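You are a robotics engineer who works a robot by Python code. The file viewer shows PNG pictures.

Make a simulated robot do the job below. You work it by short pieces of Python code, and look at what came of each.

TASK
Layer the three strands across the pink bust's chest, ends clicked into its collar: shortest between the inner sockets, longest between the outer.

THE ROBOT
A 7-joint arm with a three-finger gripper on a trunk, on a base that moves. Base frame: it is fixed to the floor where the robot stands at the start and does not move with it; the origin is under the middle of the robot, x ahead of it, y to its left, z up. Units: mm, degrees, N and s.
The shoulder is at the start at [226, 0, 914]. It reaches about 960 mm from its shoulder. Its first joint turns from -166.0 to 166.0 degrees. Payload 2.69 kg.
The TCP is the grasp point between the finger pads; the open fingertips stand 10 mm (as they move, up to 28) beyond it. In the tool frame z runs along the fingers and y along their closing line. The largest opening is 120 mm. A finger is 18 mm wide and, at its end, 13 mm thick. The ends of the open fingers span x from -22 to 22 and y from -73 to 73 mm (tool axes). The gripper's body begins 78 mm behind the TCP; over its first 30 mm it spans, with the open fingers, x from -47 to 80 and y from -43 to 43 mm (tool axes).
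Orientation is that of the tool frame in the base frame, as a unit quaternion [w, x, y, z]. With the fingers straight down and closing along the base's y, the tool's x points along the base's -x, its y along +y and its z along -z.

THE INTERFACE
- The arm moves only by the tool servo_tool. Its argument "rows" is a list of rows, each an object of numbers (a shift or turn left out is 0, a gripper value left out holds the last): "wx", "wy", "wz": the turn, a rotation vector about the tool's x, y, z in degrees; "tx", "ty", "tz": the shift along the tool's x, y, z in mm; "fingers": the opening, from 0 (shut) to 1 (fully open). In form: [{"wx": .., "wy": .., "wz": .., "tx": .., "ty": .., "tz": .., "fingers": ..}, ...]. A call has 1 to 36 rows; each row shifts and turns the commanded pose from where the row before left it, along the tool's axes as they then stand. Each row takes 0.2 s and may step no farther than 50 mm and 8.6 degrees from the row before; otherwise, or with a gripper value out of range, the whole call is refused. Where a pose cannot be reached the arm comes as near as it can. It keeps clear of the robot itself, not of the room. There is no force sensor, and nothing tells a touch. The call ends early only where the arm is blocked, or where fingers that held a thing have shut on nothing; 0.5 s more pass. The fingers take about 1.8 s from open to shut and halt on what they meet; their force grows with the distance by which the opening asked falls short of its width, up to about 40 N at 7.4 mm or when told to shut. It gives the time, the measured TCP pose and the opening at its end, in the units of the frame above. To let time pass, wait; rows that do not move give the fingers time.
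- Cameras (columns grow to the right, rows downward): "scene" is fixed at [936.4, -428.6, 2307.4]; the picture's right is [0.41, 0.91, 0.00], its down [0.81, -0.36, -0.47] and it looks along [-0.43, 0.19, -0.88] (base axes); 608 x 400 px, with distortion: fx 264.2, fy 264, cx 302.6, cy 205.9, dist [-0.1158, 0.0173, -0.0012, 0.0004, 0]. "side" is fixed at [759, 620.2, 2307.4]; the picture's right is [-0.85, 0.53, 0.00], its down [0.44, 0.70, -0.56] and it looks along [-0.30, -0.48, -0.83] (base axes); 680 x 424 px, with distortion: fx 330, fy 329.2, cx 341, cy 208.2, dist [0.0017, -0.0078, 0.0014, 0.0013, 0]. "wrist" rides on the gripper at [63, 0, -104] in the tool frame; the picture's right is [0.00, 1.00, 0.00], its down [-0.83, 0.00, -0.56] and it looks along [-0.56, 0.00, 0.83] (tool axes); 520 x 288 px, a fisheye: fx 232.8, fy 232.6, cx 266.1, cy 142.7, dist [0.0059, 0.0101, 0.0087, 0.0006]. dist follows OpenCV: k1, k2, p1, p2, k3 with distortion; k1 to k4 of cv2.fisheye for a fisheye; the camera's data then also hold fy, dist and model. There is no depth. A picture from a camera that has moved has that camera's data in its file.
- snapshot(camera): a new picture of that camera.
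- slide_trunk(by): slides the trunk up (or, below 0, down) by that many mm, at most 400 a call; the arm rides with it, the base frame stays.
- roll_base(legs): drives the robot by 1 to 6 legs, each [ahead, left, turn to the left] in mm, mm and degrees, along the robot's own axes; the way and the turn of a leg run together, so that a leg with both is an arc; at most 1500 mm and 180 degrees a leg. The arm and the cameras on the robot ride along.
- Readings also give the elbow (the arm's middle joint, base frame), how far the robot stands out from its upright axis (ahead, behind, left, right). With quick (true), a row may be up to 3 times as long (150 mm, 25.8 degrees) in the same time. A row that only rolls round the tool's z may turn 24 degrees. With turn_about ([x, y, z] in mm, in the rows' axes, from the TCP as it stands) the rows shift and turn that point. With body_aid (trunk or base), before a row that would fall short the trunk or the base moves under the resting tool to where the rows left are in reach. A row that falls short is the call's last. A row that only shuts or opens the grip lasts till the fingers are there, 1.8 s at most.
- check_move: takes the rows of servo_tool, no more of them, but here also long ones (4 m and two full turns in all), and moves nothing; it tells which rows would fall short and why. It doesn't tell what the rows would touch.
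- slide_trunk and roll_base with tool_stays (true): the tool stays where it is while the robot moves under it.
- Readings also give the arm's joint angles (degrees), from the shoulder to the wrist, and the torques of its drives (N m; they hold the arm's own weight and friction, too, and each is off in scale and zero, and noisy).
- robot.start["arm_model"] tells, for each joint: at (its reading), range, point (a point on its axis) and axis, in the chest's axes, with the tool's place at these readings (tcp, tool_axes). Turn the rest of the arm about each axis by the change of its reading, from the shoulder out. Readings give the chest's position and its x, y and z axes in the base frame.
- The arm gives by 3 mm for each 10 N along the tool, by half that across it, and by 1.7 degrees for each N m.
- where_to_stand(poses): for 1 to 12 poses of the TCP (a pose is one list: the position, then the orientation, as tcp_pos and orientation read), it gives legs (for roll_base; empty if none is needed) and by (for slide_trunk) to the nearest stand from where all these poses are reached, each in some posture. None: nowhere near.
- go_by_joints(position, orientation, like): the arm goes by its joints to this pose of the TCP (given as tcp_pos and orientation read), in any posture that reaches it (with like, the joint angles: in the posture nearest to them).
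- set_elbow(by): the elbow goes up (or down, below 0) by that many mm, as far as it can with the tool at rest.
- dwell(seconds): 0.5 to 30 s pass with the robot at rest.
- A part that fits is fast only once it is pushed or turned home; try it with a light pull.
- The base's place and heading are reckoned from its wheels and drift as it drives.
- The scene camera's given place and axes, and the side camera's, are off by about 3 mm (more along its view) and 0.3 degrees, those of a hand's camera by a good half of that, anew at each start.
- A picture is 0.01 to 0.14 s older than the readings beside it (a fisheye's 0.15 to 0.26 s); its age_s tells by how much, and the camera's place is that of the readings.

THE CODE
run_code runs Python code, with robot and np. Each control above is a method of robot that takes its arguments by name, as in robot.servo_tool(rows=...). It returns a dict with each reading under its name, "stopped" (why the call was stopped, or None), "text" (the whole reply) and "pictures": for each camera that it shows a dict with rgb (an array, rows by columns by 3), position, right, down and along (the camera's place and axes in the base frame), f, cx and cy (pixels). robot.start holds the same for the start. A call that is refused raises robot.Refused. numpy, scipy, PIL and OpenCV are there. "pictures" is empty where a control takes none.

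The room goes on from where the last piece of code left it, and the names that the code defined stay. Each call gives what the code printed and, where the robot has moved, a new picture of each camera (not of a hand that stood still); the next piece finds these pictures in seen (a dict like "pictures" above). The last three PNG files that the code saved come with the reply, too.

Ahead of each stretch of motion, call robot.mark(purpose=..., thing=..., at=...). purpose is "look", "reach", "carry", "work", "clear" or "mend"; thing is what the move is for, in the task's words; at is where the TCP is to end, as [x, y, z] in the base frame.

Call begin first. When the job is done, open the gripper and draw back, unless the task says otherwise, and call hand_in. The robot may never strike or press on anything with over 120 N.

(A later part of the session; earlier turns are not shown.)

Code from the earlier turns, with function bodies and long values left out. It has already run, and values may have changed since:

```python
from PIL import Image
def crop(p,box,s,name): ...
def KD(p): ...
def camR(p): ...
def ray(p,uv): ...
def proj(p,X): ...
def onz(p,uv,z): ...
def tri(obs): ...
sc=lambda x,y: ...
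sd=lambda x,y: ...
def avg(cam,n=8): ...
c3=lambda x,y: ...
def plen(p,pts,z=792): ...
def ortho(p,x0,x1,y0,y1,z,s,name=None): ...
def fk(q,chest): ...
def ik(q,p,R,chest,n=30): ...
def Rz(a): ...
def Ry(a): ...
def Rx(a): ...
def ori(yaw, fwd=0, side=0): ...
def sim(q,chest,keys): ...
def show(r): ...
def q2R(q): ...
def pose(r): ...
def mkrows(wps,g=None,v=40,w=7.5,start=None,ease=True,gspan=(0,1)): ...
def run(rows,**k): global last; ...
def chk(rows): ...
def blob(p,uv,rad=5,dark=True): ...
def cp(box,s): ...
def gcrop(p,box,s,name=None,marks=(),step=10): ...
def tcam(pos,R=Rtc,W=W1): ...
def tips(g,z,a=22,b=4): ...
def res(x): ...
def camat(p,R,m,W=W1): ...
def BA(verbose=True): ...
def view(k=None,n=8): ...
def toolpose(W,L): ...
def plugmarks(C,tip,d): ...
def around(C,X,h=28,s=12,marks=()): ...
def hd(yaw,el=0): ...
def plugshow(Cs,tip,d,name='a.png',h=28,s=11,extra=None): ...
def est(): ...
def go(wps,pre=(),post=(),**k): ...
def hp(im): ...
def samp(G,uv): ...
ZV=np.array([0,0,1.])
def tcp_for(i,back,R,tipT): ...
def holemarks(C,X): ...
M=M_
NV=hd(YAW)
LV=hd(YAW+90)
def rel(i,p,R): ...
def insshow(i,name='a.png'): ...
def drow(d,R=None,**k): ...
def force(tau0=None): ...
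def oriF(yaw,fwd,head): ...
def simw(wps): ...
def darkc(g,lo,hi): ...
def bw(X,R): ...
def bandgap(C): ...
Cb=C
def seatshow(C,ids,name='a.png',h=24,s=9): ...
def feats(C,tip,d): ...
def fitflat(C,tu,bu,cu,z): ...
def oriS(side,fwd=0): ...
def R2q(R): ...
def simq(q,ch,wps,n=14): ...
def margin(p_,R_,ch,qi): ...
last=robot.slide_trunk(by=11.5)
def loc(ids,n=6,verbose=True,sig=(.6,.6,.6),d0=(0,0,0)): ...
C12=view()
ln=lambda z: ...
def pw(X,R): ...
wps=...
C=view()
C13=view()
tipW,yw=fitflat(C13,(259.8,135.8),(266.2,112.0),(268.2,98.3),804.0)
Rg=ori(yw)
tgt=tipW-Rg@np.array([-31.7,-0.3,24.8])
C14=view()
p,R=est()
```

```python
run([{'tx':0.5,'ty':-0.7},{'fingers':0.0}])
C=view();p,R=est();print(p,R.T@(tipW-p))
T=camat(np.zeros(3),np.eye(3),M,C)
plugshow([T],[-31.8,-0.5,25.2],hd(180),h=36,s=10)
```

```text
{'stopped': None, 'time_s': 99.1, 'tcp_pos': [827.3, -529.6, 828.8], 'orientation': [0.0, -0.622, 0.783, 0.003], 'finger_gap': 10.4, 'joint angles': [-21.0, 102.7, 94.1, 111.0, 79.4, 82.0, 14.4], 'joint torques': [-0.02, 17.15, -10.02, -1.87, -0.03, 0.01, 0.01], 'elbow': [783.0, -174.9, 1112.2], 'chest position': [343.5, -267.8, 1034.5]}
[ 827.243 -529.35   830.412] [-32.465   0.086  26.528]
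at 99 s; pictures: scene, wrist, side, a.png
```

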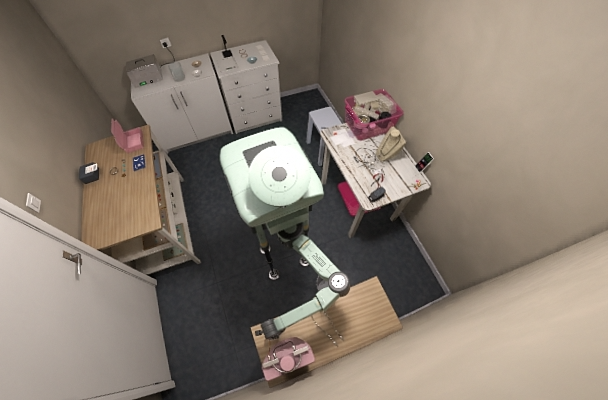

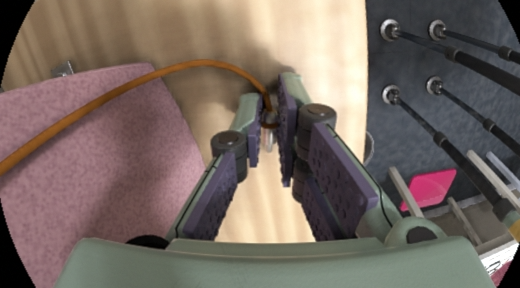

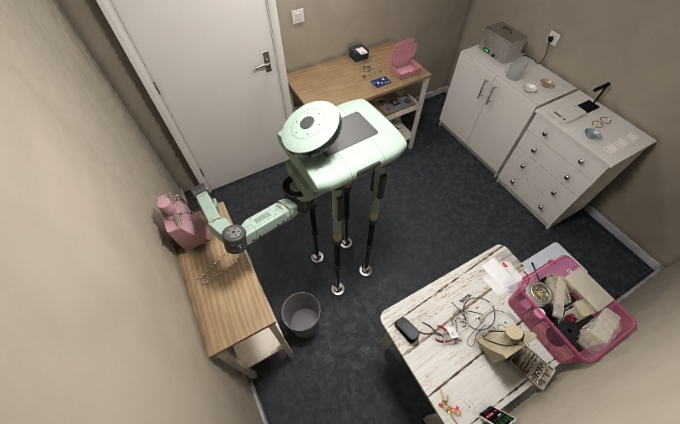

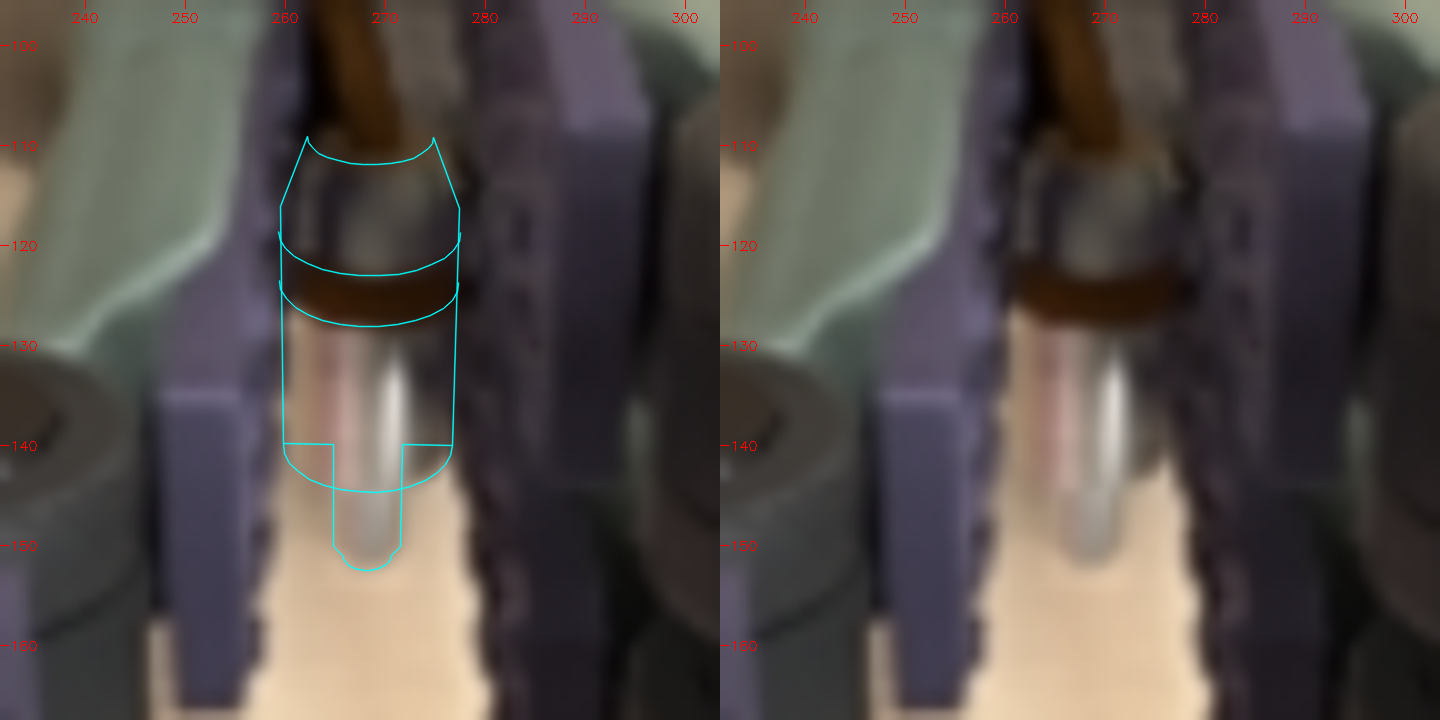

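```python
tipT=np.array([-31.9,-0.4,25.4]);dirT=hd(180)
Ri=oriS(-18,.7);tgt=tcp_for(4,14,Ri,tipT)+.7*LV+.7*ZV
wps=[([826,-515,865],ori(72)),([828,-450,975],ori(35,0,-5)),([852,-431,1068],oriS(-15,.7)@Rz(-6)),(tgt-22*NV,Ri),(tgt,Ri)]
rows=mkrows(wps,w=7.5,v=30,start=est());chk(rows)
robot.mark(purpose='carry',thing='middle strand to the left middle socket',at=tgt.tolist())
run(rows)
C,p,R=loc([0,4]);e=rel(4,p,R);print(e);insshow(4);tau0=np.array(last['joint torques'])
```

```text
14 every row is in reach
{'stopped': None, 'time_s': 103.1, 'tcp_pos': [908.7, -433.2, 1081.5], 'orientation': [0.003, 0.028, 0.987, -0.157], 'finger_gap': 10.4, 'joint angles': [-35.8, 103.1, 61.3, 93.1, 65.8, 100.6, 116.0], 'joint torques': [-0.22, 18.81, -9.47, -1.89, -0.11, -0.56, -0.01], 'elbow': [743.9, -87.5, 1133.7], 'chest position': [344.3, -266.6, 1035.3]}
loc d [ 0.675 -0.419  0.401] res px [ 0.1 -0.  -0.1  0.1]
[-13.593  -0.287   1.804]
at 103 s; pictures: scene, wrist, side, a.png
```

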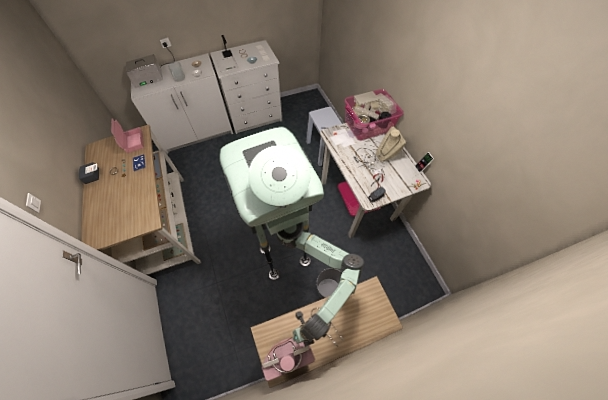

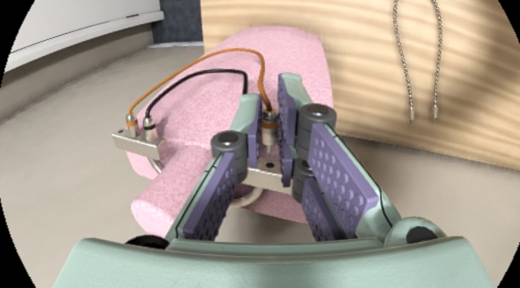

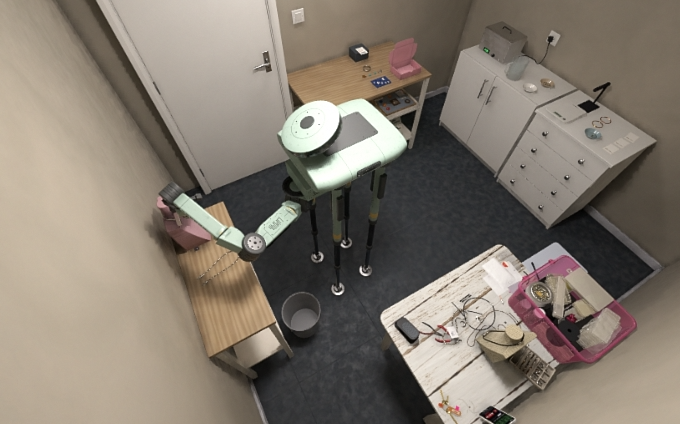

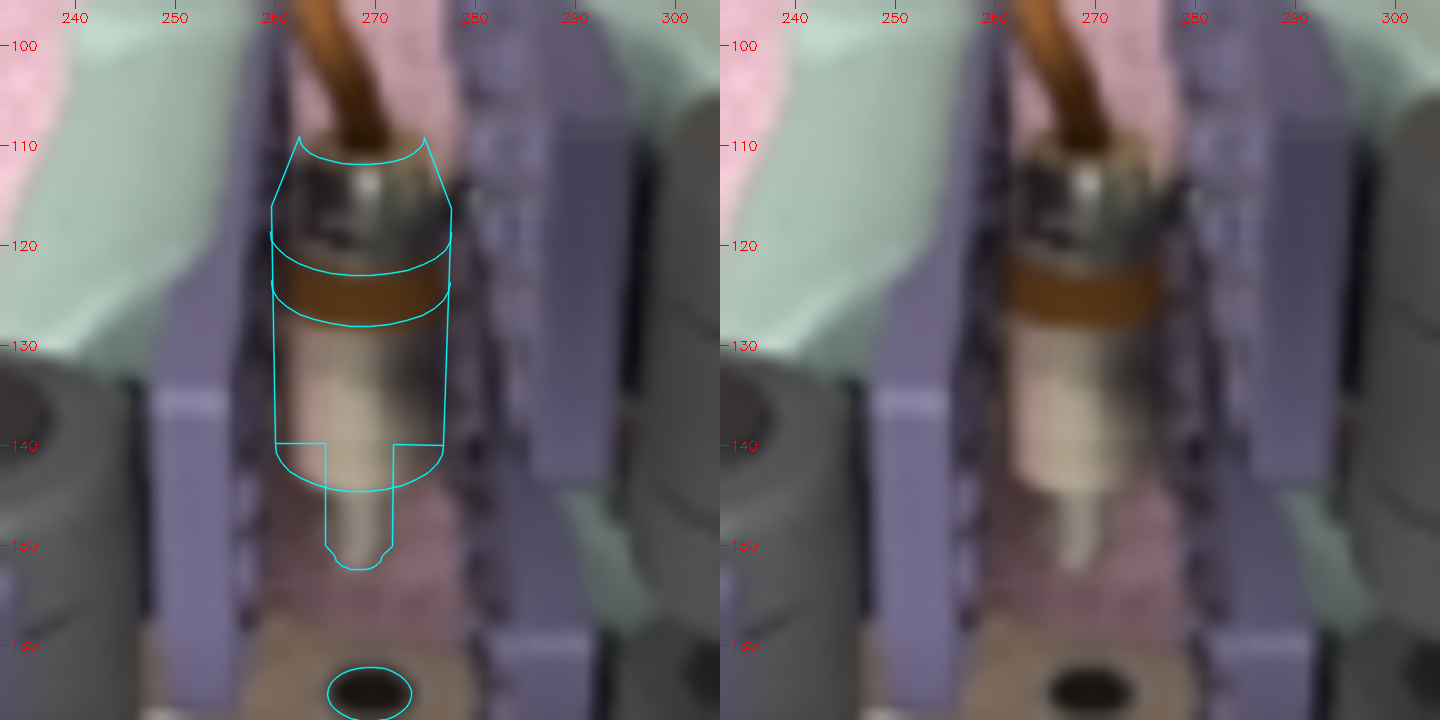

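```python
run([drow([3.5,.1,-.7]),drow([4,0,-.4]),drow([3.3,0,0])])
C,p,R=loc([0,4],d0=(.5,-.3,.4));e=rel(4,p,R);print(e,force());insshow(4)
```

```text
{'stopped': None, 'time_s': 106.0, 'tcp_pos': [921.9, -433.1, 1081.0], 'orientation': [0.003, 0.027, 0.987, -0.156], 'finger_gap': 10.4, 'joint angles': [-34.9, 103.1, 62.0, 90.8, 66.5, 100.8, 117.5], 'joint torques': [0.08, 18.24, -9.8, -1.58, -0.16, -0.5, 0.0], 'elbow': [747.8, -93.3, 1132.2], 'chest position': [344.4, -266.6, 1035.3]}
loc d [-1.929 -1.034  0.7  ] res px [-0.1 -0.   0.  -0. ]
[-4.151 -0.457  0.606] [-0.4 -0.1 -0.1]
at 106 s; pictures: scene, wrist, side, a.png
```

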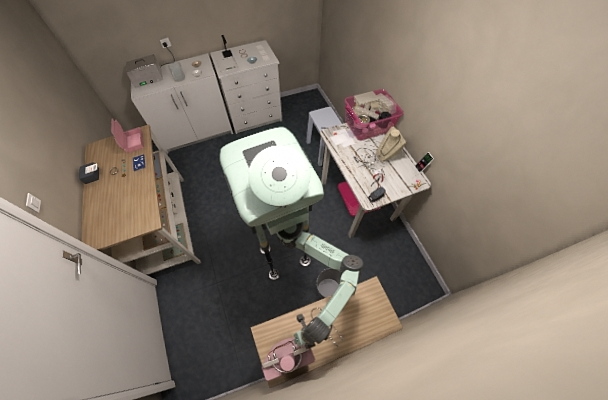

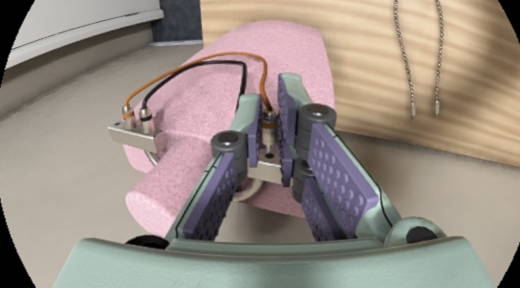

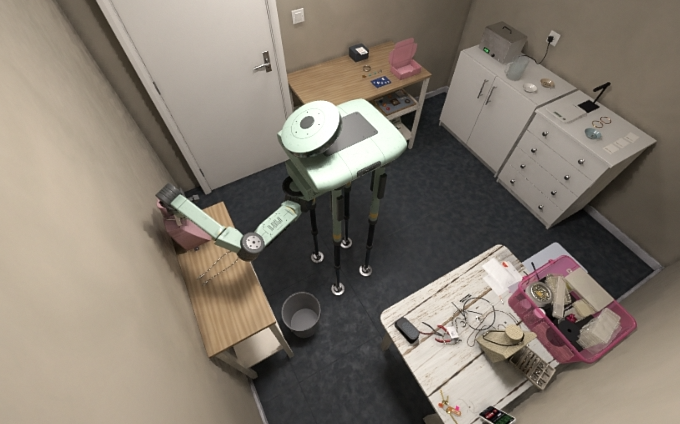

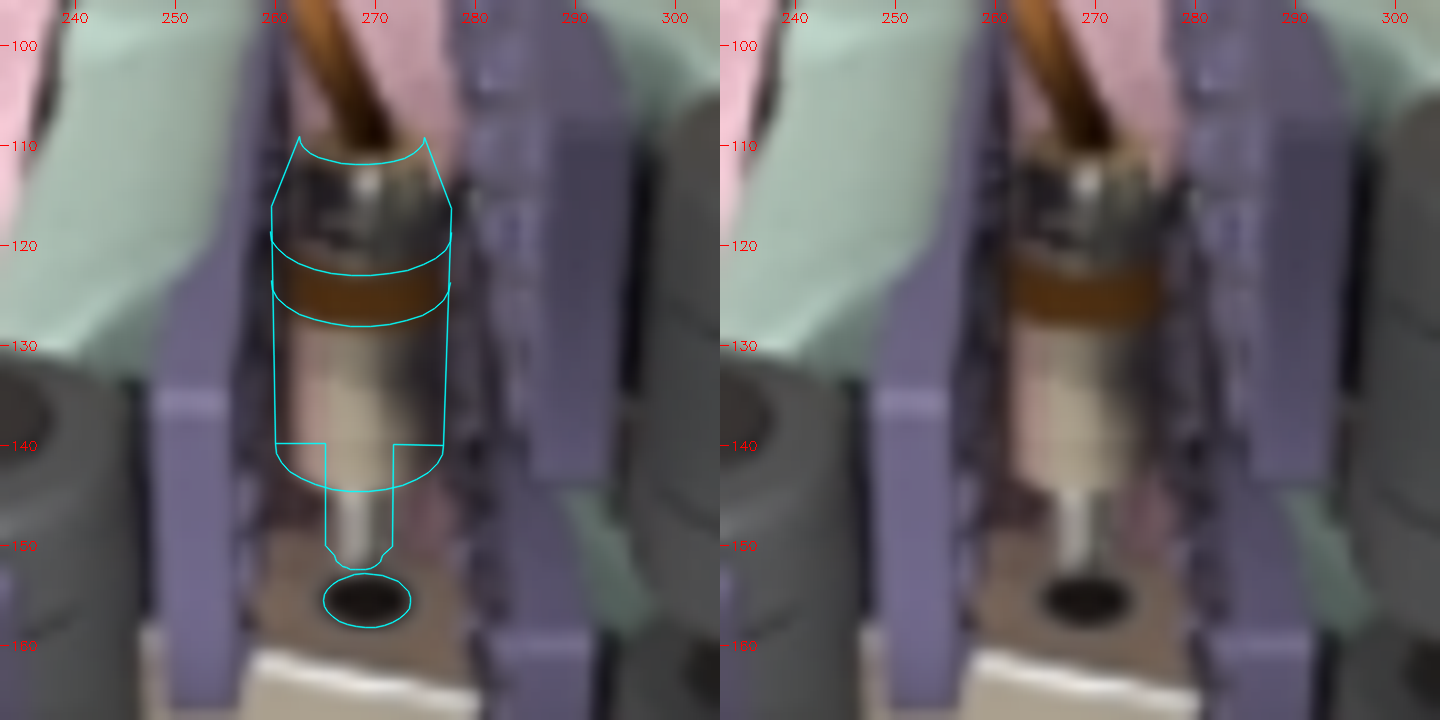

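```python
tau0=(tau0+np.array(last['joint torques']))/2
robot.mark(purpose='work',thing='middle strand into the left middle socket',at=tcp_for(4,-9,Ri,tipT).tolist())
run([drow([2.5,.35,-.35]),drow([2.5,0,0]),drow([2,0,0]),drow([2,0,0])])
C,p,R=loc([0],d0=(-.5,-.6,.5),sig=(1,.6,.5));e=rel(4,p,R);print(e,force());insshow(4)
```

```text
{'stopped': None, 'time_s': 107.1, 'tcp_pos': [927.3, -433.3, 1081.1], 'orientation': [0.0, 0.027, 0.988, -0.155], 'finger_gap': 10.4, 'joint angles': [-34.0, 103.2, 62.5, 88.9, 66.8, 101.3, 118.5], 'joint torques': [0.27, 19.44, -9.18, -3.29, 1.12, -1.78, 0.08], 'elbow': [750.3, -97.2, 1136.4], 'chest position': [343.8, -266.4, 1035.4]}
loc d [-0.385 -0.741  0.69 ] res px [-0.  0.]
[ 3.517 -0.02   0.614] [ 6.8 -2.1 -0.3]
at 107 s; pictures: scene, wrist, side, a.png
```

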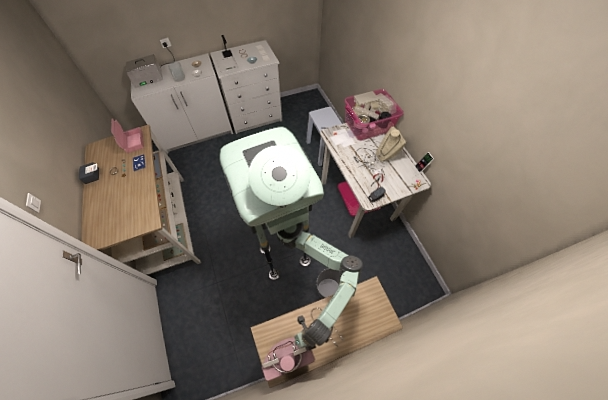

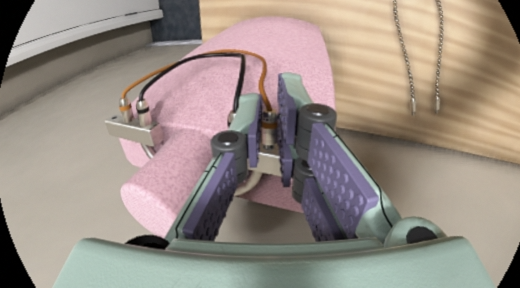

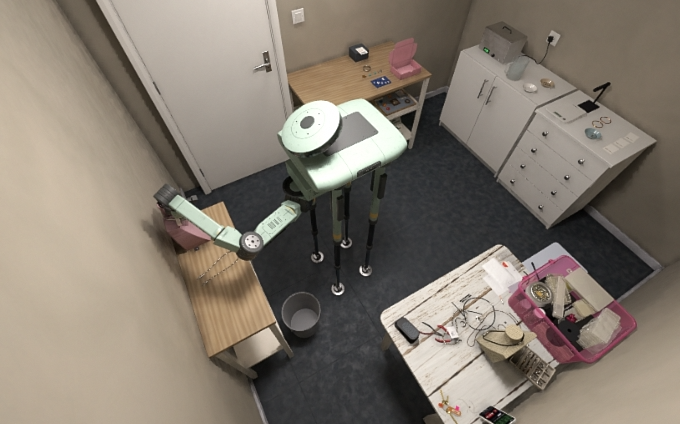

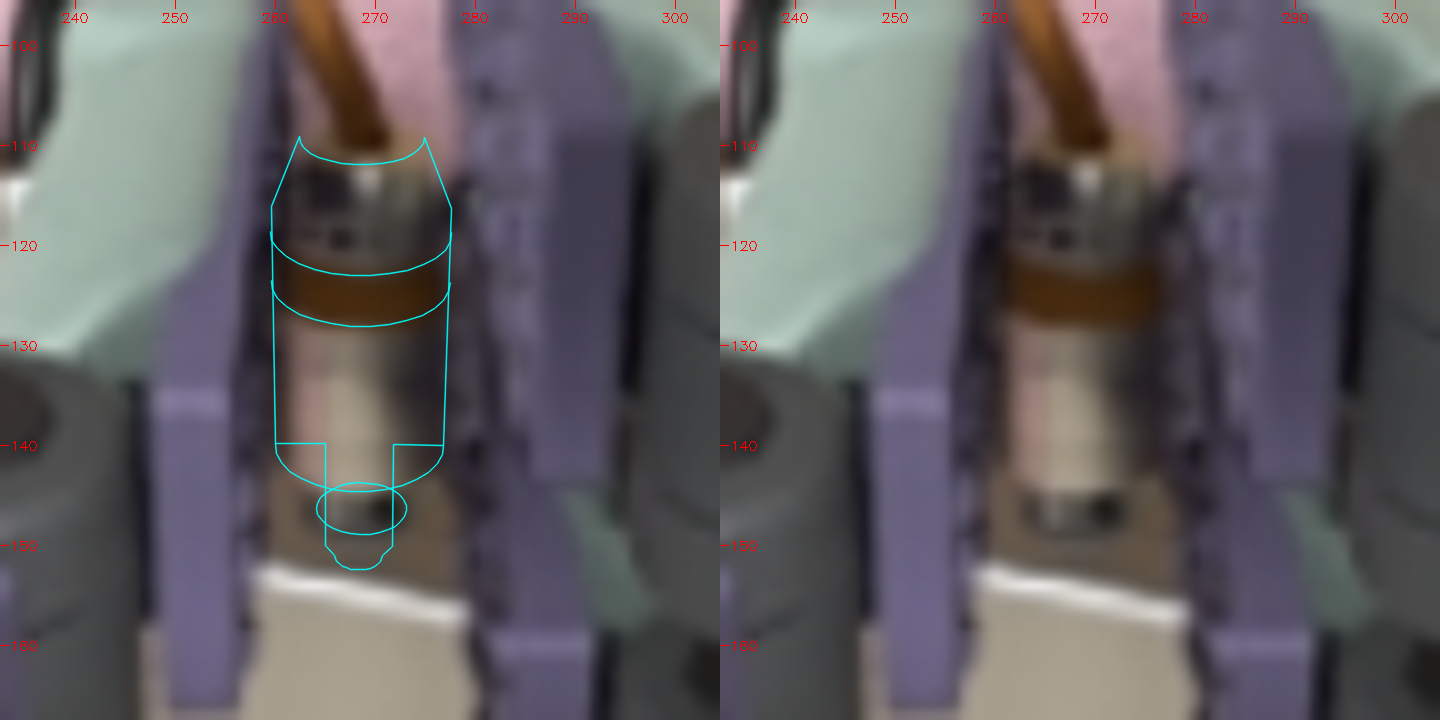

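```python
run([drow([2.5,.2,0]),drow([2.5,0,0]),drow([2,0,0]),drow([2,0,0]),drow([1.6,0,0])])
C,p,R=loc([0],d0=(0,-.6,.5),sig=(1,.6,.5));e=rel(4,p,R);F=force();print(e,F);insshow(4)
```

```text
{'stopped': None, 'time_s': 108.3, 'tcp_pos': [932.0, -434.1, 1080.8], 'orientation': [-0.007, 0.029, 0.988, -0.153], 'finger_gap': 10.4, 'joint angles': [-32.9, 103.3, 63.0, 86.8, 66.6, 102.1, 119.7], 'joint torques': [-0.68, 19.7, -8.65, -7.43, 4.56, -4.39, 0.15], 'elbow': [752.9, -103.9, 1132.8], 'chest position': [342.0, -266.1, 1036.7]}
loc d [ 0.795 -0.704  0.729] res px [-0.   0.1]
[ 8.61  -0.264  0.759] [23.5 -4.3 -0.3]
at 108 s; pictures: scene, wrist, side, a.png
```

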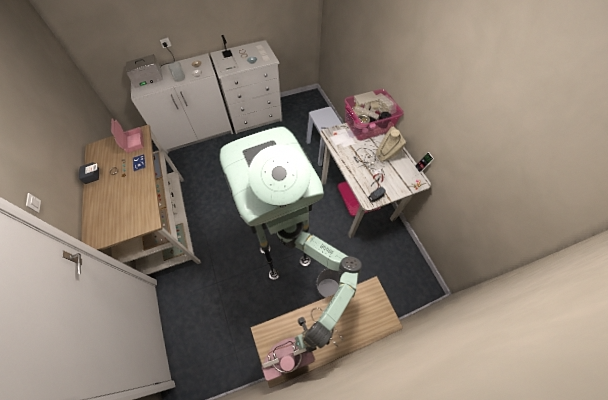

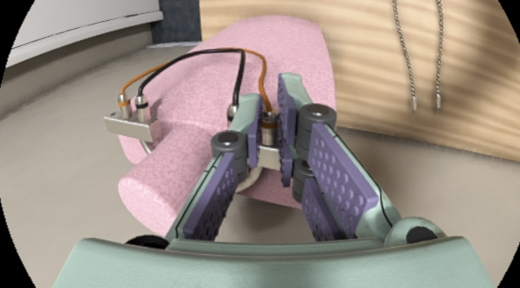

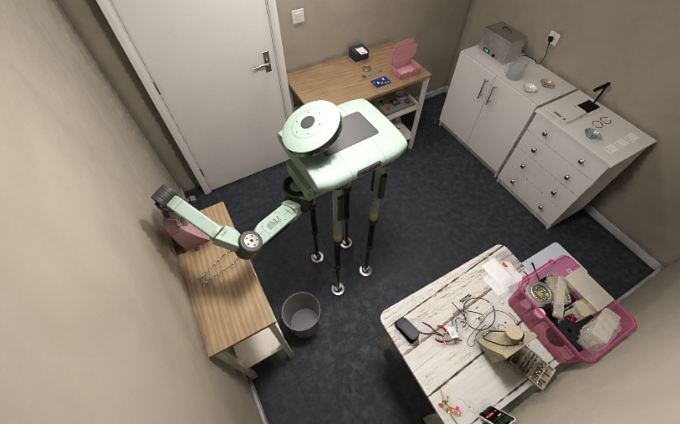

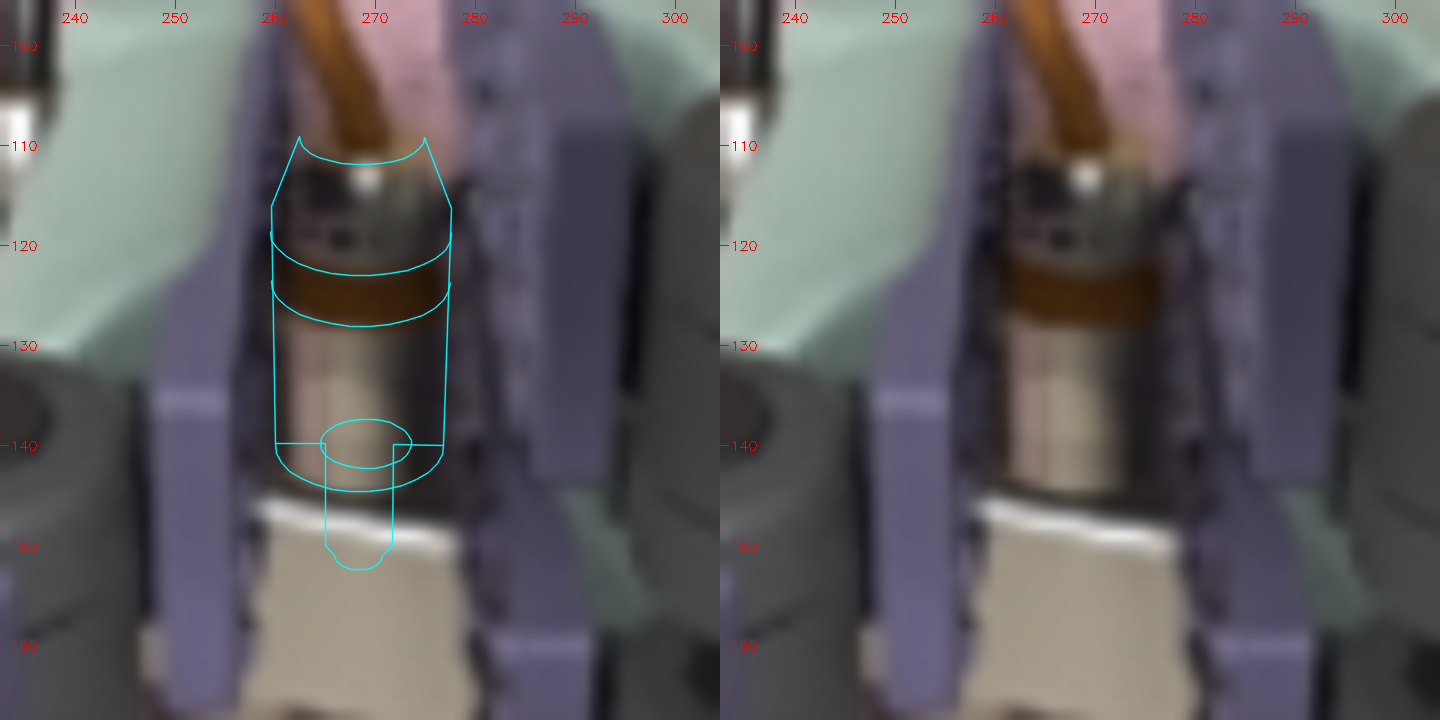

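```python
robot.mark(purpose='work',thing='middle strand, light pull on second end',at=(p-2*NV).tolist())
run([drow([-11.6*k,0,0]) for k in(.35,.35,.18,.12)])
C,p,R=loc([0],d0=(0,-.6,.5),sig=(1,.6,.5));e=rel(4,p,R);F=force();print(e,F);insshow(4)
Cd=C
Image.fromarray(np.hstack([ortho(Cd,940,1050,-310,-200,804,6),ortho(Cb,940,1050,-310,-200,804,6)])).save('b.png')
```

```text
{'stopped': None, 'time_s': 109.4, 'tcp_pos': [931.4, -433.7, 1081.2], 'orientation': [0.008, 0.026, 0.987, -0.156], 'finger_gap': 10.4, 'joint angles': [-34.2, 103.1, 62.4, 89.2, 67.5, 100.6, 118.6], 'joint torques': [1.21, 19.24, -8.96, -0.11, -1.66, 0.46, -0.05], 'elbow': [749.2, -94.9, 1132.2], 'chest position': [344.2, -266.1, 1035.9]}
loc d [-0.076 -0.495  0.363] res px [ 0. -0.]
[8.057 0.595 1.067] [-6.8  0.1 -1.5]
at 109 s; pictures: scene, wrist, side, a.png, b.png
```

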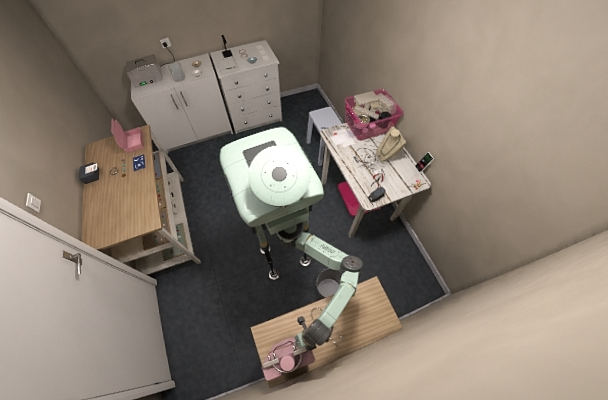

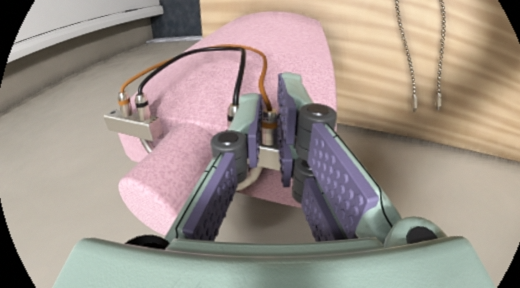

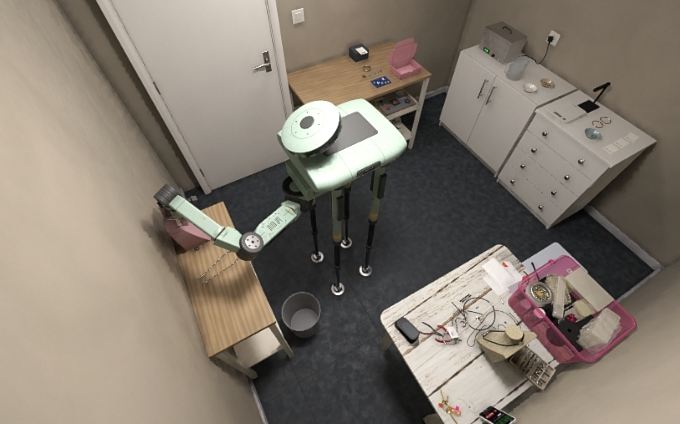

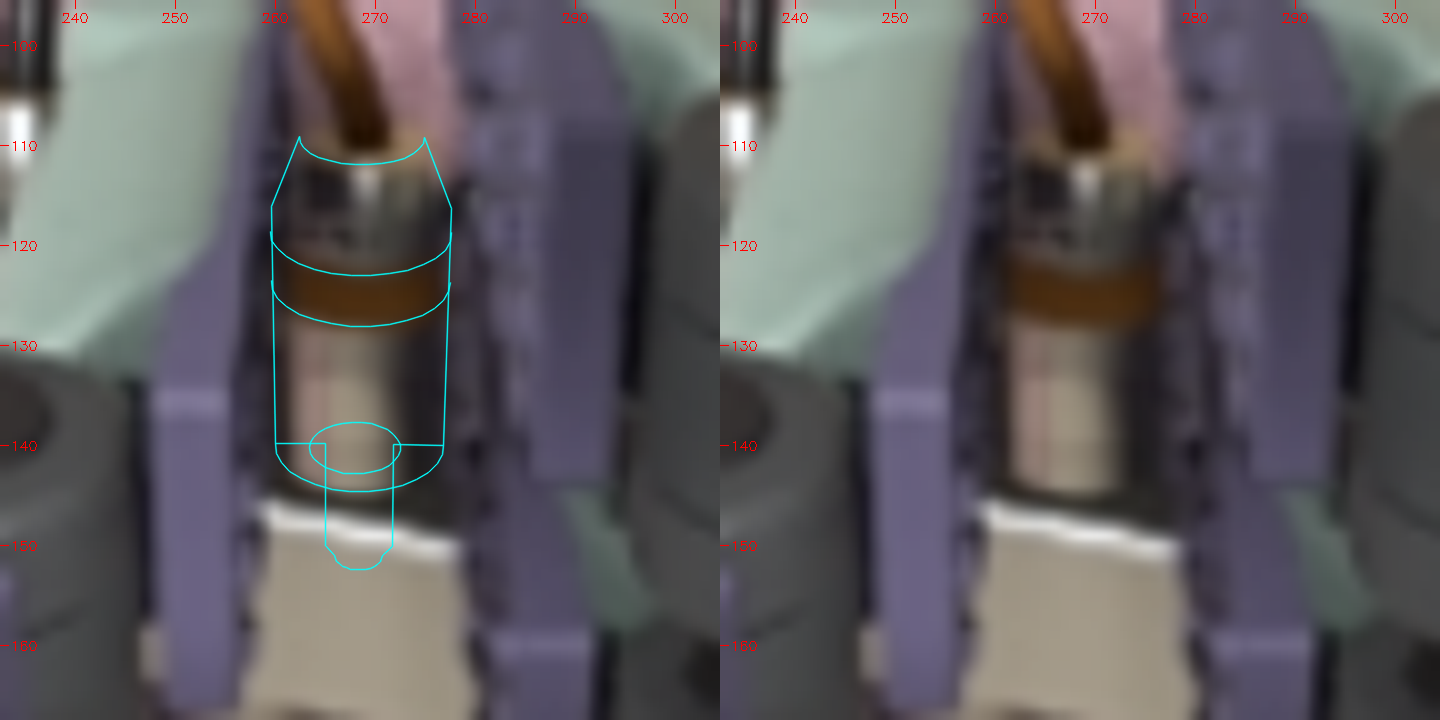

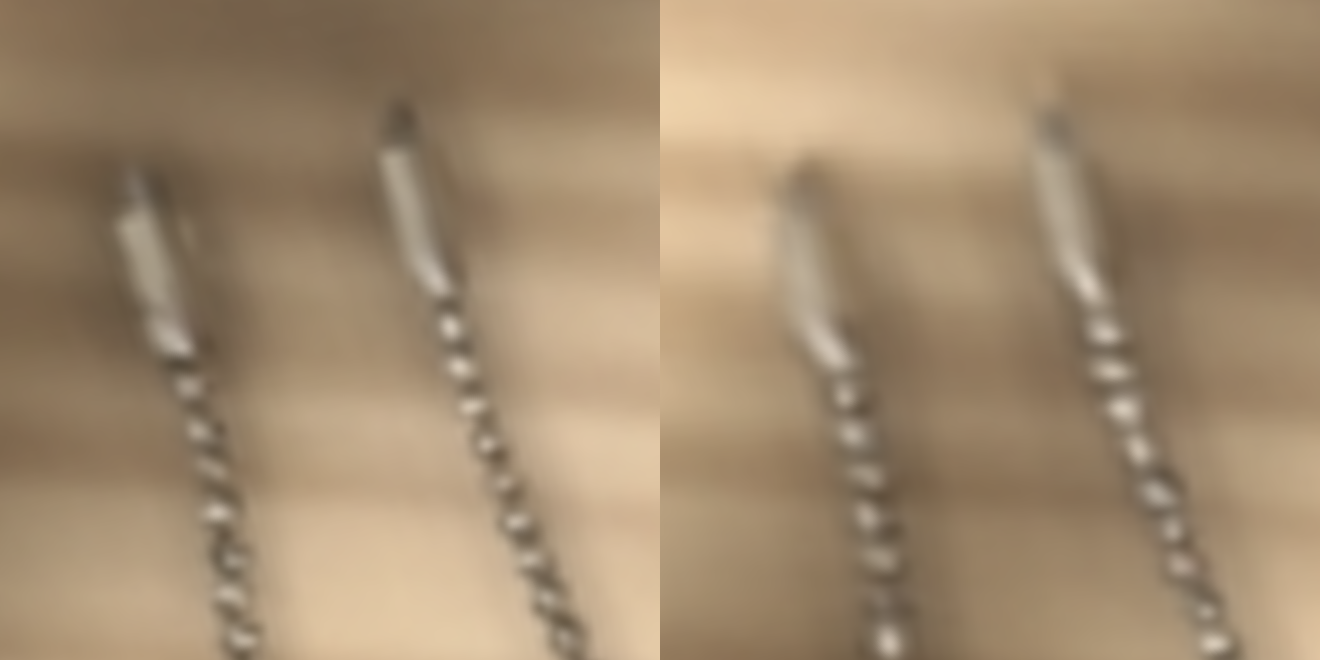

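```python
robot.mark(purpose='clear',thing='middle strand, second end',at=(p-18*Ri[:,2]-6*NV).tolist())
run([drow([2.3,0,0]),{'fingers':15/120},{'tz':-6,'tx':1},{'tz':-12,'tx':5}])
C,p,R=loc([0],d0=(0,-.6,.5));seatshow(C,[1,2,4],s=9)
tipW=np.array([1032.5,-266.5,804.]);yw=14.5;Rg=ori(yw);tgt=tipW-Rg@np.array([-31.7,-0.3,43])
rows=mkrows([([915,-350,1100],ori(3,0,-10)),([960,-280,1010],ori(11,0,-3)),(tgt+[0,0,35],Rg),(tgt,Rg)],g=22/120,start=est());chk(rows)
robot.mark(purpose='reach',thing='longest strand, first end',at=tgt.tolist())
run(rows)
C15=view();p,R=est();print(p,tgt,R.T@(tipW-p))
plugshow([C15],tipW,hd(yw),'b.png',s=12)
```

```text
{'stopped': None, 'time_s': 110.8, 'tcp_pos': [925.4, -427.7, 1096.3], 'orientation': [0.005, 0.024, 0.988, -0.155], 'finger_gap': 15.4, 'joint angles': [-34.5, 104.5, 61.1, 88.4, 65.9, 102.3, 118.2], 'joint torques': [0.22, 18.64, -9.3, -1.63, -0.35, -0.41, 0.0], 'elbow': [744.7, -96.2, 1143.6], 'chest position': [343.7, -266.0, 1035.9]}
loc d [-0.025 -0.203 -0.537] res px [ 0.1 -0. ]
11 every row is in reach
{'stopped': None, 'time_s': 113.4, 'tcp_pos': [1003.2, -273.6, 843.2], 'orientation': [-0.002, -0.123, 0.992, -0.003], 'finger_gap': 21.2, 'joint angles': [-44.4, 93.4, 87.2, 89.8, 86.2, 92.7, 120.1], 'joint torques': [-0.19, 20.85, -10.62, 0.08, -0.01, -0.04, 0.01], 'elbow': [726.7, -41.2, 1060.4], 'chest position': [343.8, -266.0, 1036.1]}
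[1002.097 -273.903  843.484] [1001.735 -274.147  847.   ] [-31.478  -0.064  39.335]
at 113 s; pictures: scene, wrist, side, a.png, b.png
```

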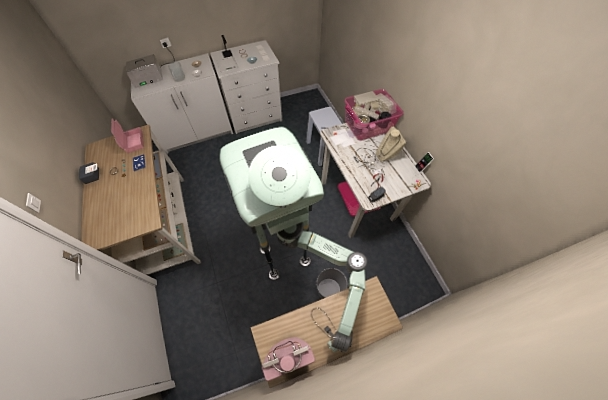

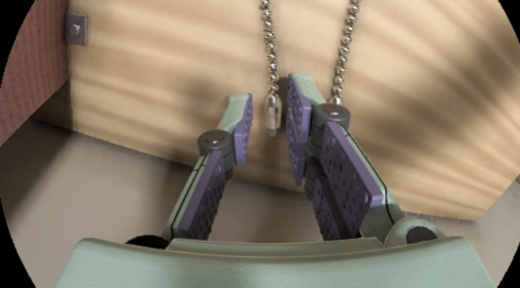

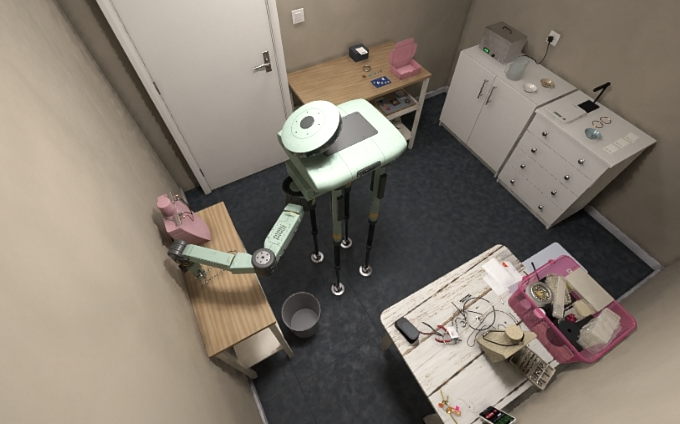

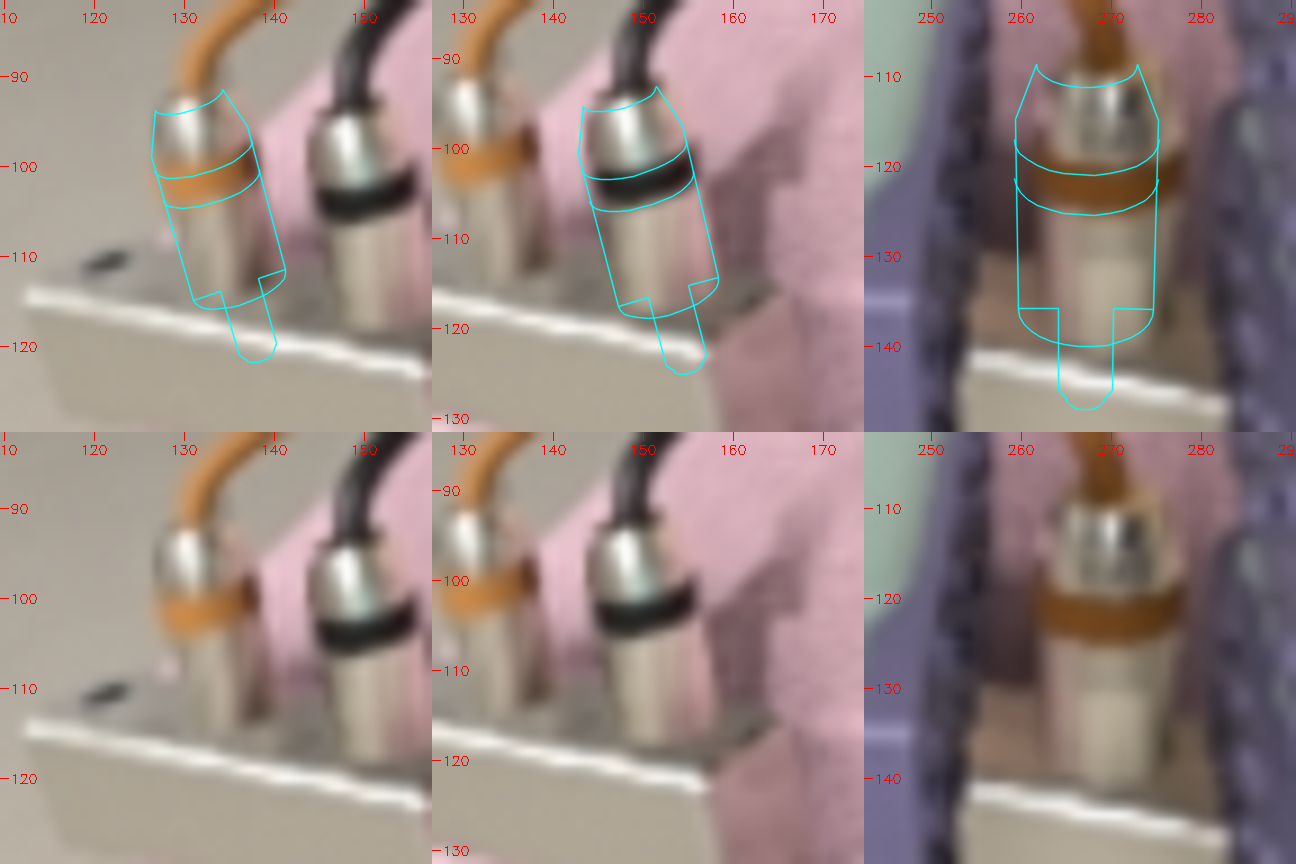

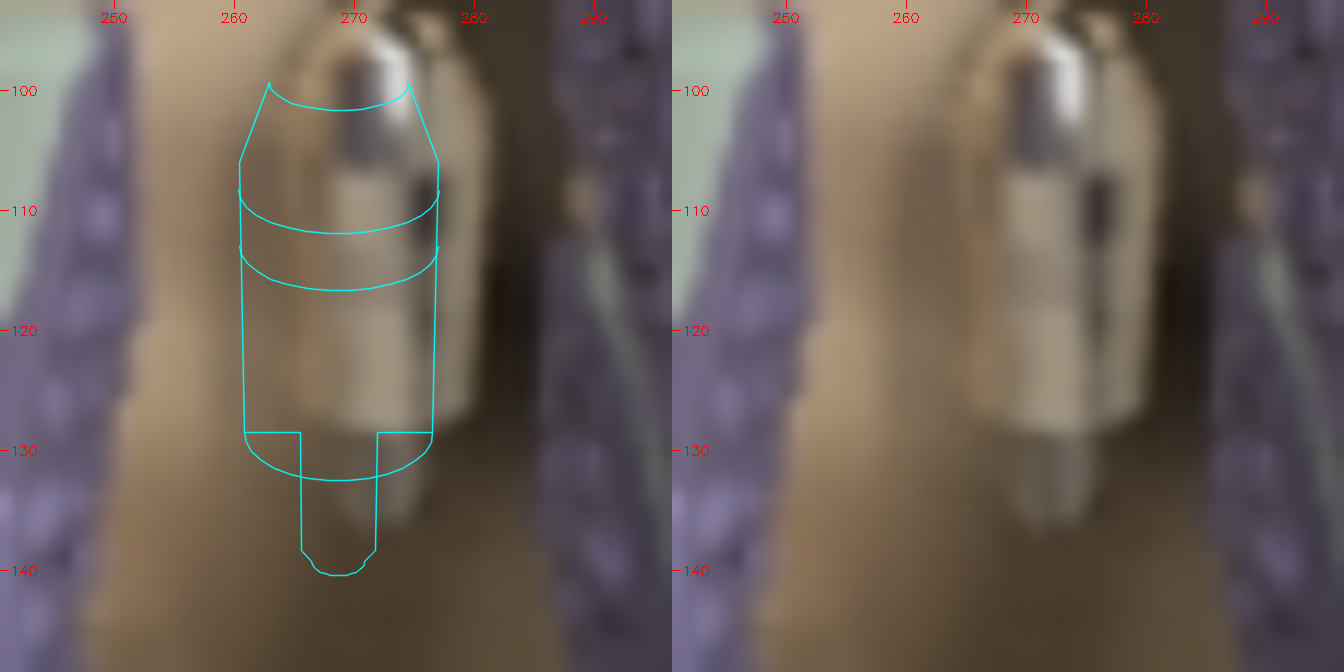

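```python
tipW,yw=fitflat(C15,(272,136.6),(272.7,109.9),(273,95.5),804.0)
Rg=ori(yw);tgt=tipW-Rg@np.array([-31.4,0.2,25.0])
robot.mark(purpose='reach',thing='longest strand, first end',at=tgt.tolist())
go([(tgt+[0,0,6],Rg),(tgt,Rg)],v=6,start=(p,R))
C16=view();p,R=est();print(p,tgt,R.T@(tipW-p))
T=camat(np.zeros(3),np.eye(3),M,C16)
plugshow([T],[-31.8,-0.5,25.2],hd(180),h=36,s=10)
```

```text
fit [1028.788 -264.997   13.8  ] [ 0.   0.1 -0.  -0.   0.  -0.2]
{'stopped': None, 'time_s': 114.5, 'tcp_pos': [998.7, -272.9, 830.2], 'orientation': [0.001, -0.123, 0.992, 0.001], 'finger_gap': 21.2, 'joint angles': [-44.9, 92.7, 88.2, 91.1, 87.3, 91.8, 119.5], 'joint torques': [0.48, 20.91, -10.48, -0.08, 0.05, -0.03, -0.05], 'elbow': [723.7, -37.9, 1056.5], 'chest position': [343.8, -266.0, 1036.1]}
[ 998.39  -272.91   830.801] [ 998.342 -272.682  829.   ] [-31.355   0.18   26.865]
at 115 s; pictures: scene, wrist, side, a.png
```

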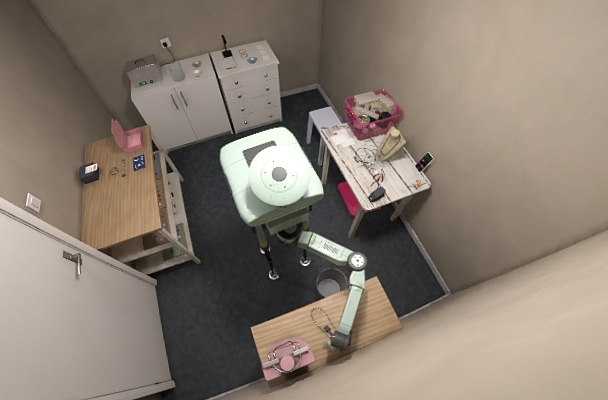

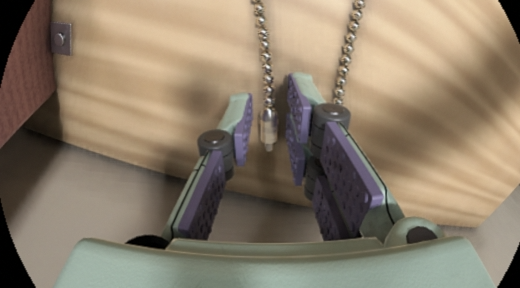

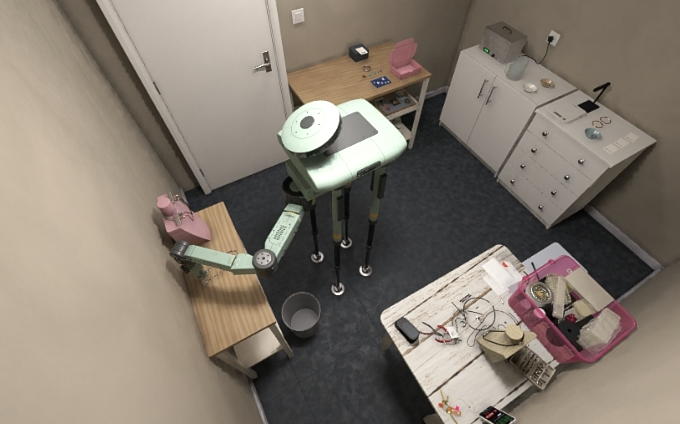

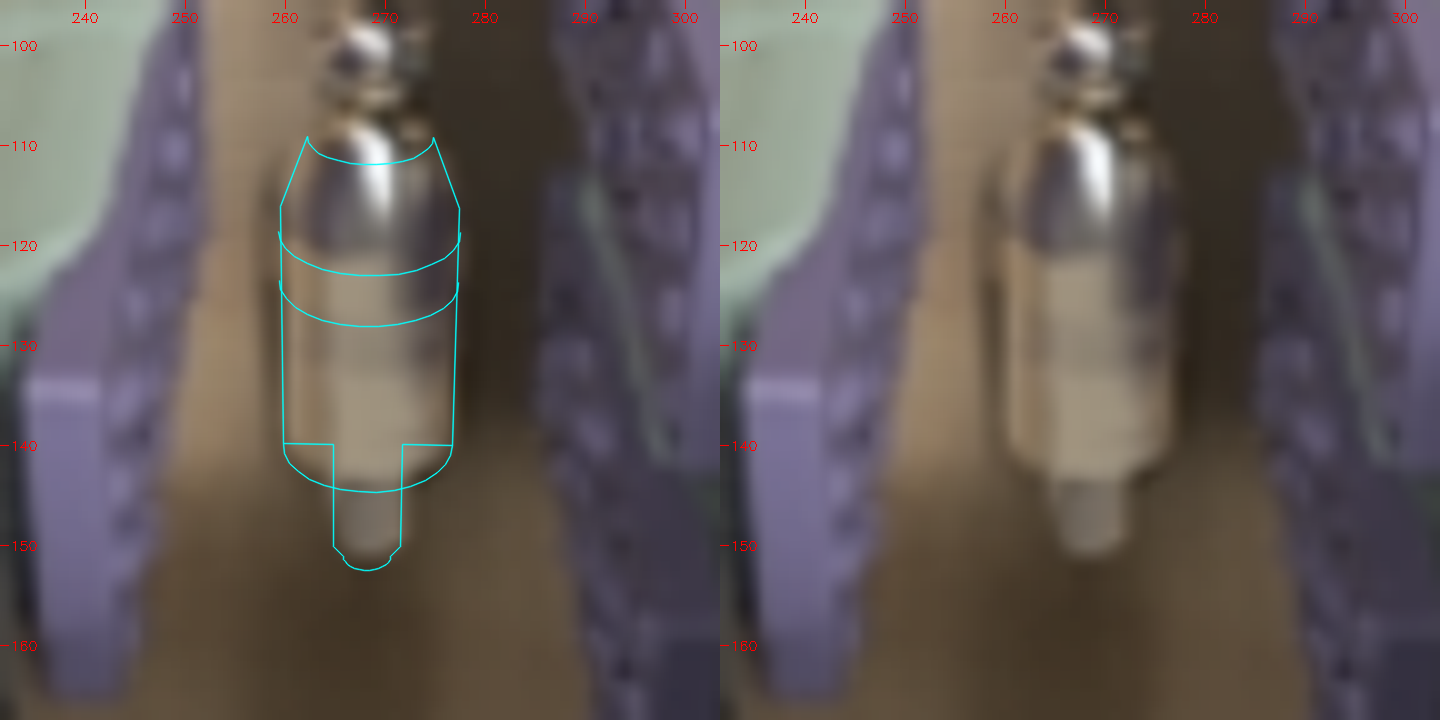

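```python
run([{'tz':1.3,'tx':0.1},{'fingers':0.0}])
C=view();p,R=est();print(p,R.T@(tipW-p))
T=camat(np.zeros(3),np.eye(3),M,C)
plugshow([T],[-31.8,-0.5,25.2],hd(180),h=36,s=10)
tipT=np.array([-31.8,-0.4,25.2]);Ri=oriS(18,1);tgt=tcp_for(0,24,Ri,tipT)
wps=[([975,-278,900],ori(14)),([880,-290,1090],ori(20,5)),([818,-320,1195],ori(30,11)),([815,-400,1200],ori(35,11)),([820,-480,1190],ori(30,10,2)),([838,-560,1130],ori(12,6,9)),([858,-598,1092],ori(0,3,15)),(tgt-14*NV,Ri),(tgt,Ri)]
chk(mkrows(wps+[(tgt+42*NV,Ri)],w=6,v=30))
```

```text
{'stopped': None, 'time_s': 115.6, 'tcp_pos': [998.5, -273.3, 830.1], 'orientation': [0.001, -0.123, 0.992, 0.001], 'finger_gap': 10.4, 'joint angles': [-44.9, 92.7, 88.3, 91.1, 87.4, 91.7, 119.5], 'joint torques': [0.24, 20.54, -10.58, -0.37, -0.01, 0.03, 0.01], 'elbow': [721.9, -38.5, 1052.9], 'chest position': [343.8, -266.0, 1036.1]}
[ 997.846 -273.088  830.211] [-31.92    0.229  26.286]
29 would fall short: row 21 (row 21: joint 2, 6 at its end (1 is at the shoulder); short by 28.0 mm and 6.0 degrees; another posture of the arm reaches the last pose; with body_aid the robot looks for a place from which the rows are in reach)
at 116 s; pictures: scene, wrist, side, a.png
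```

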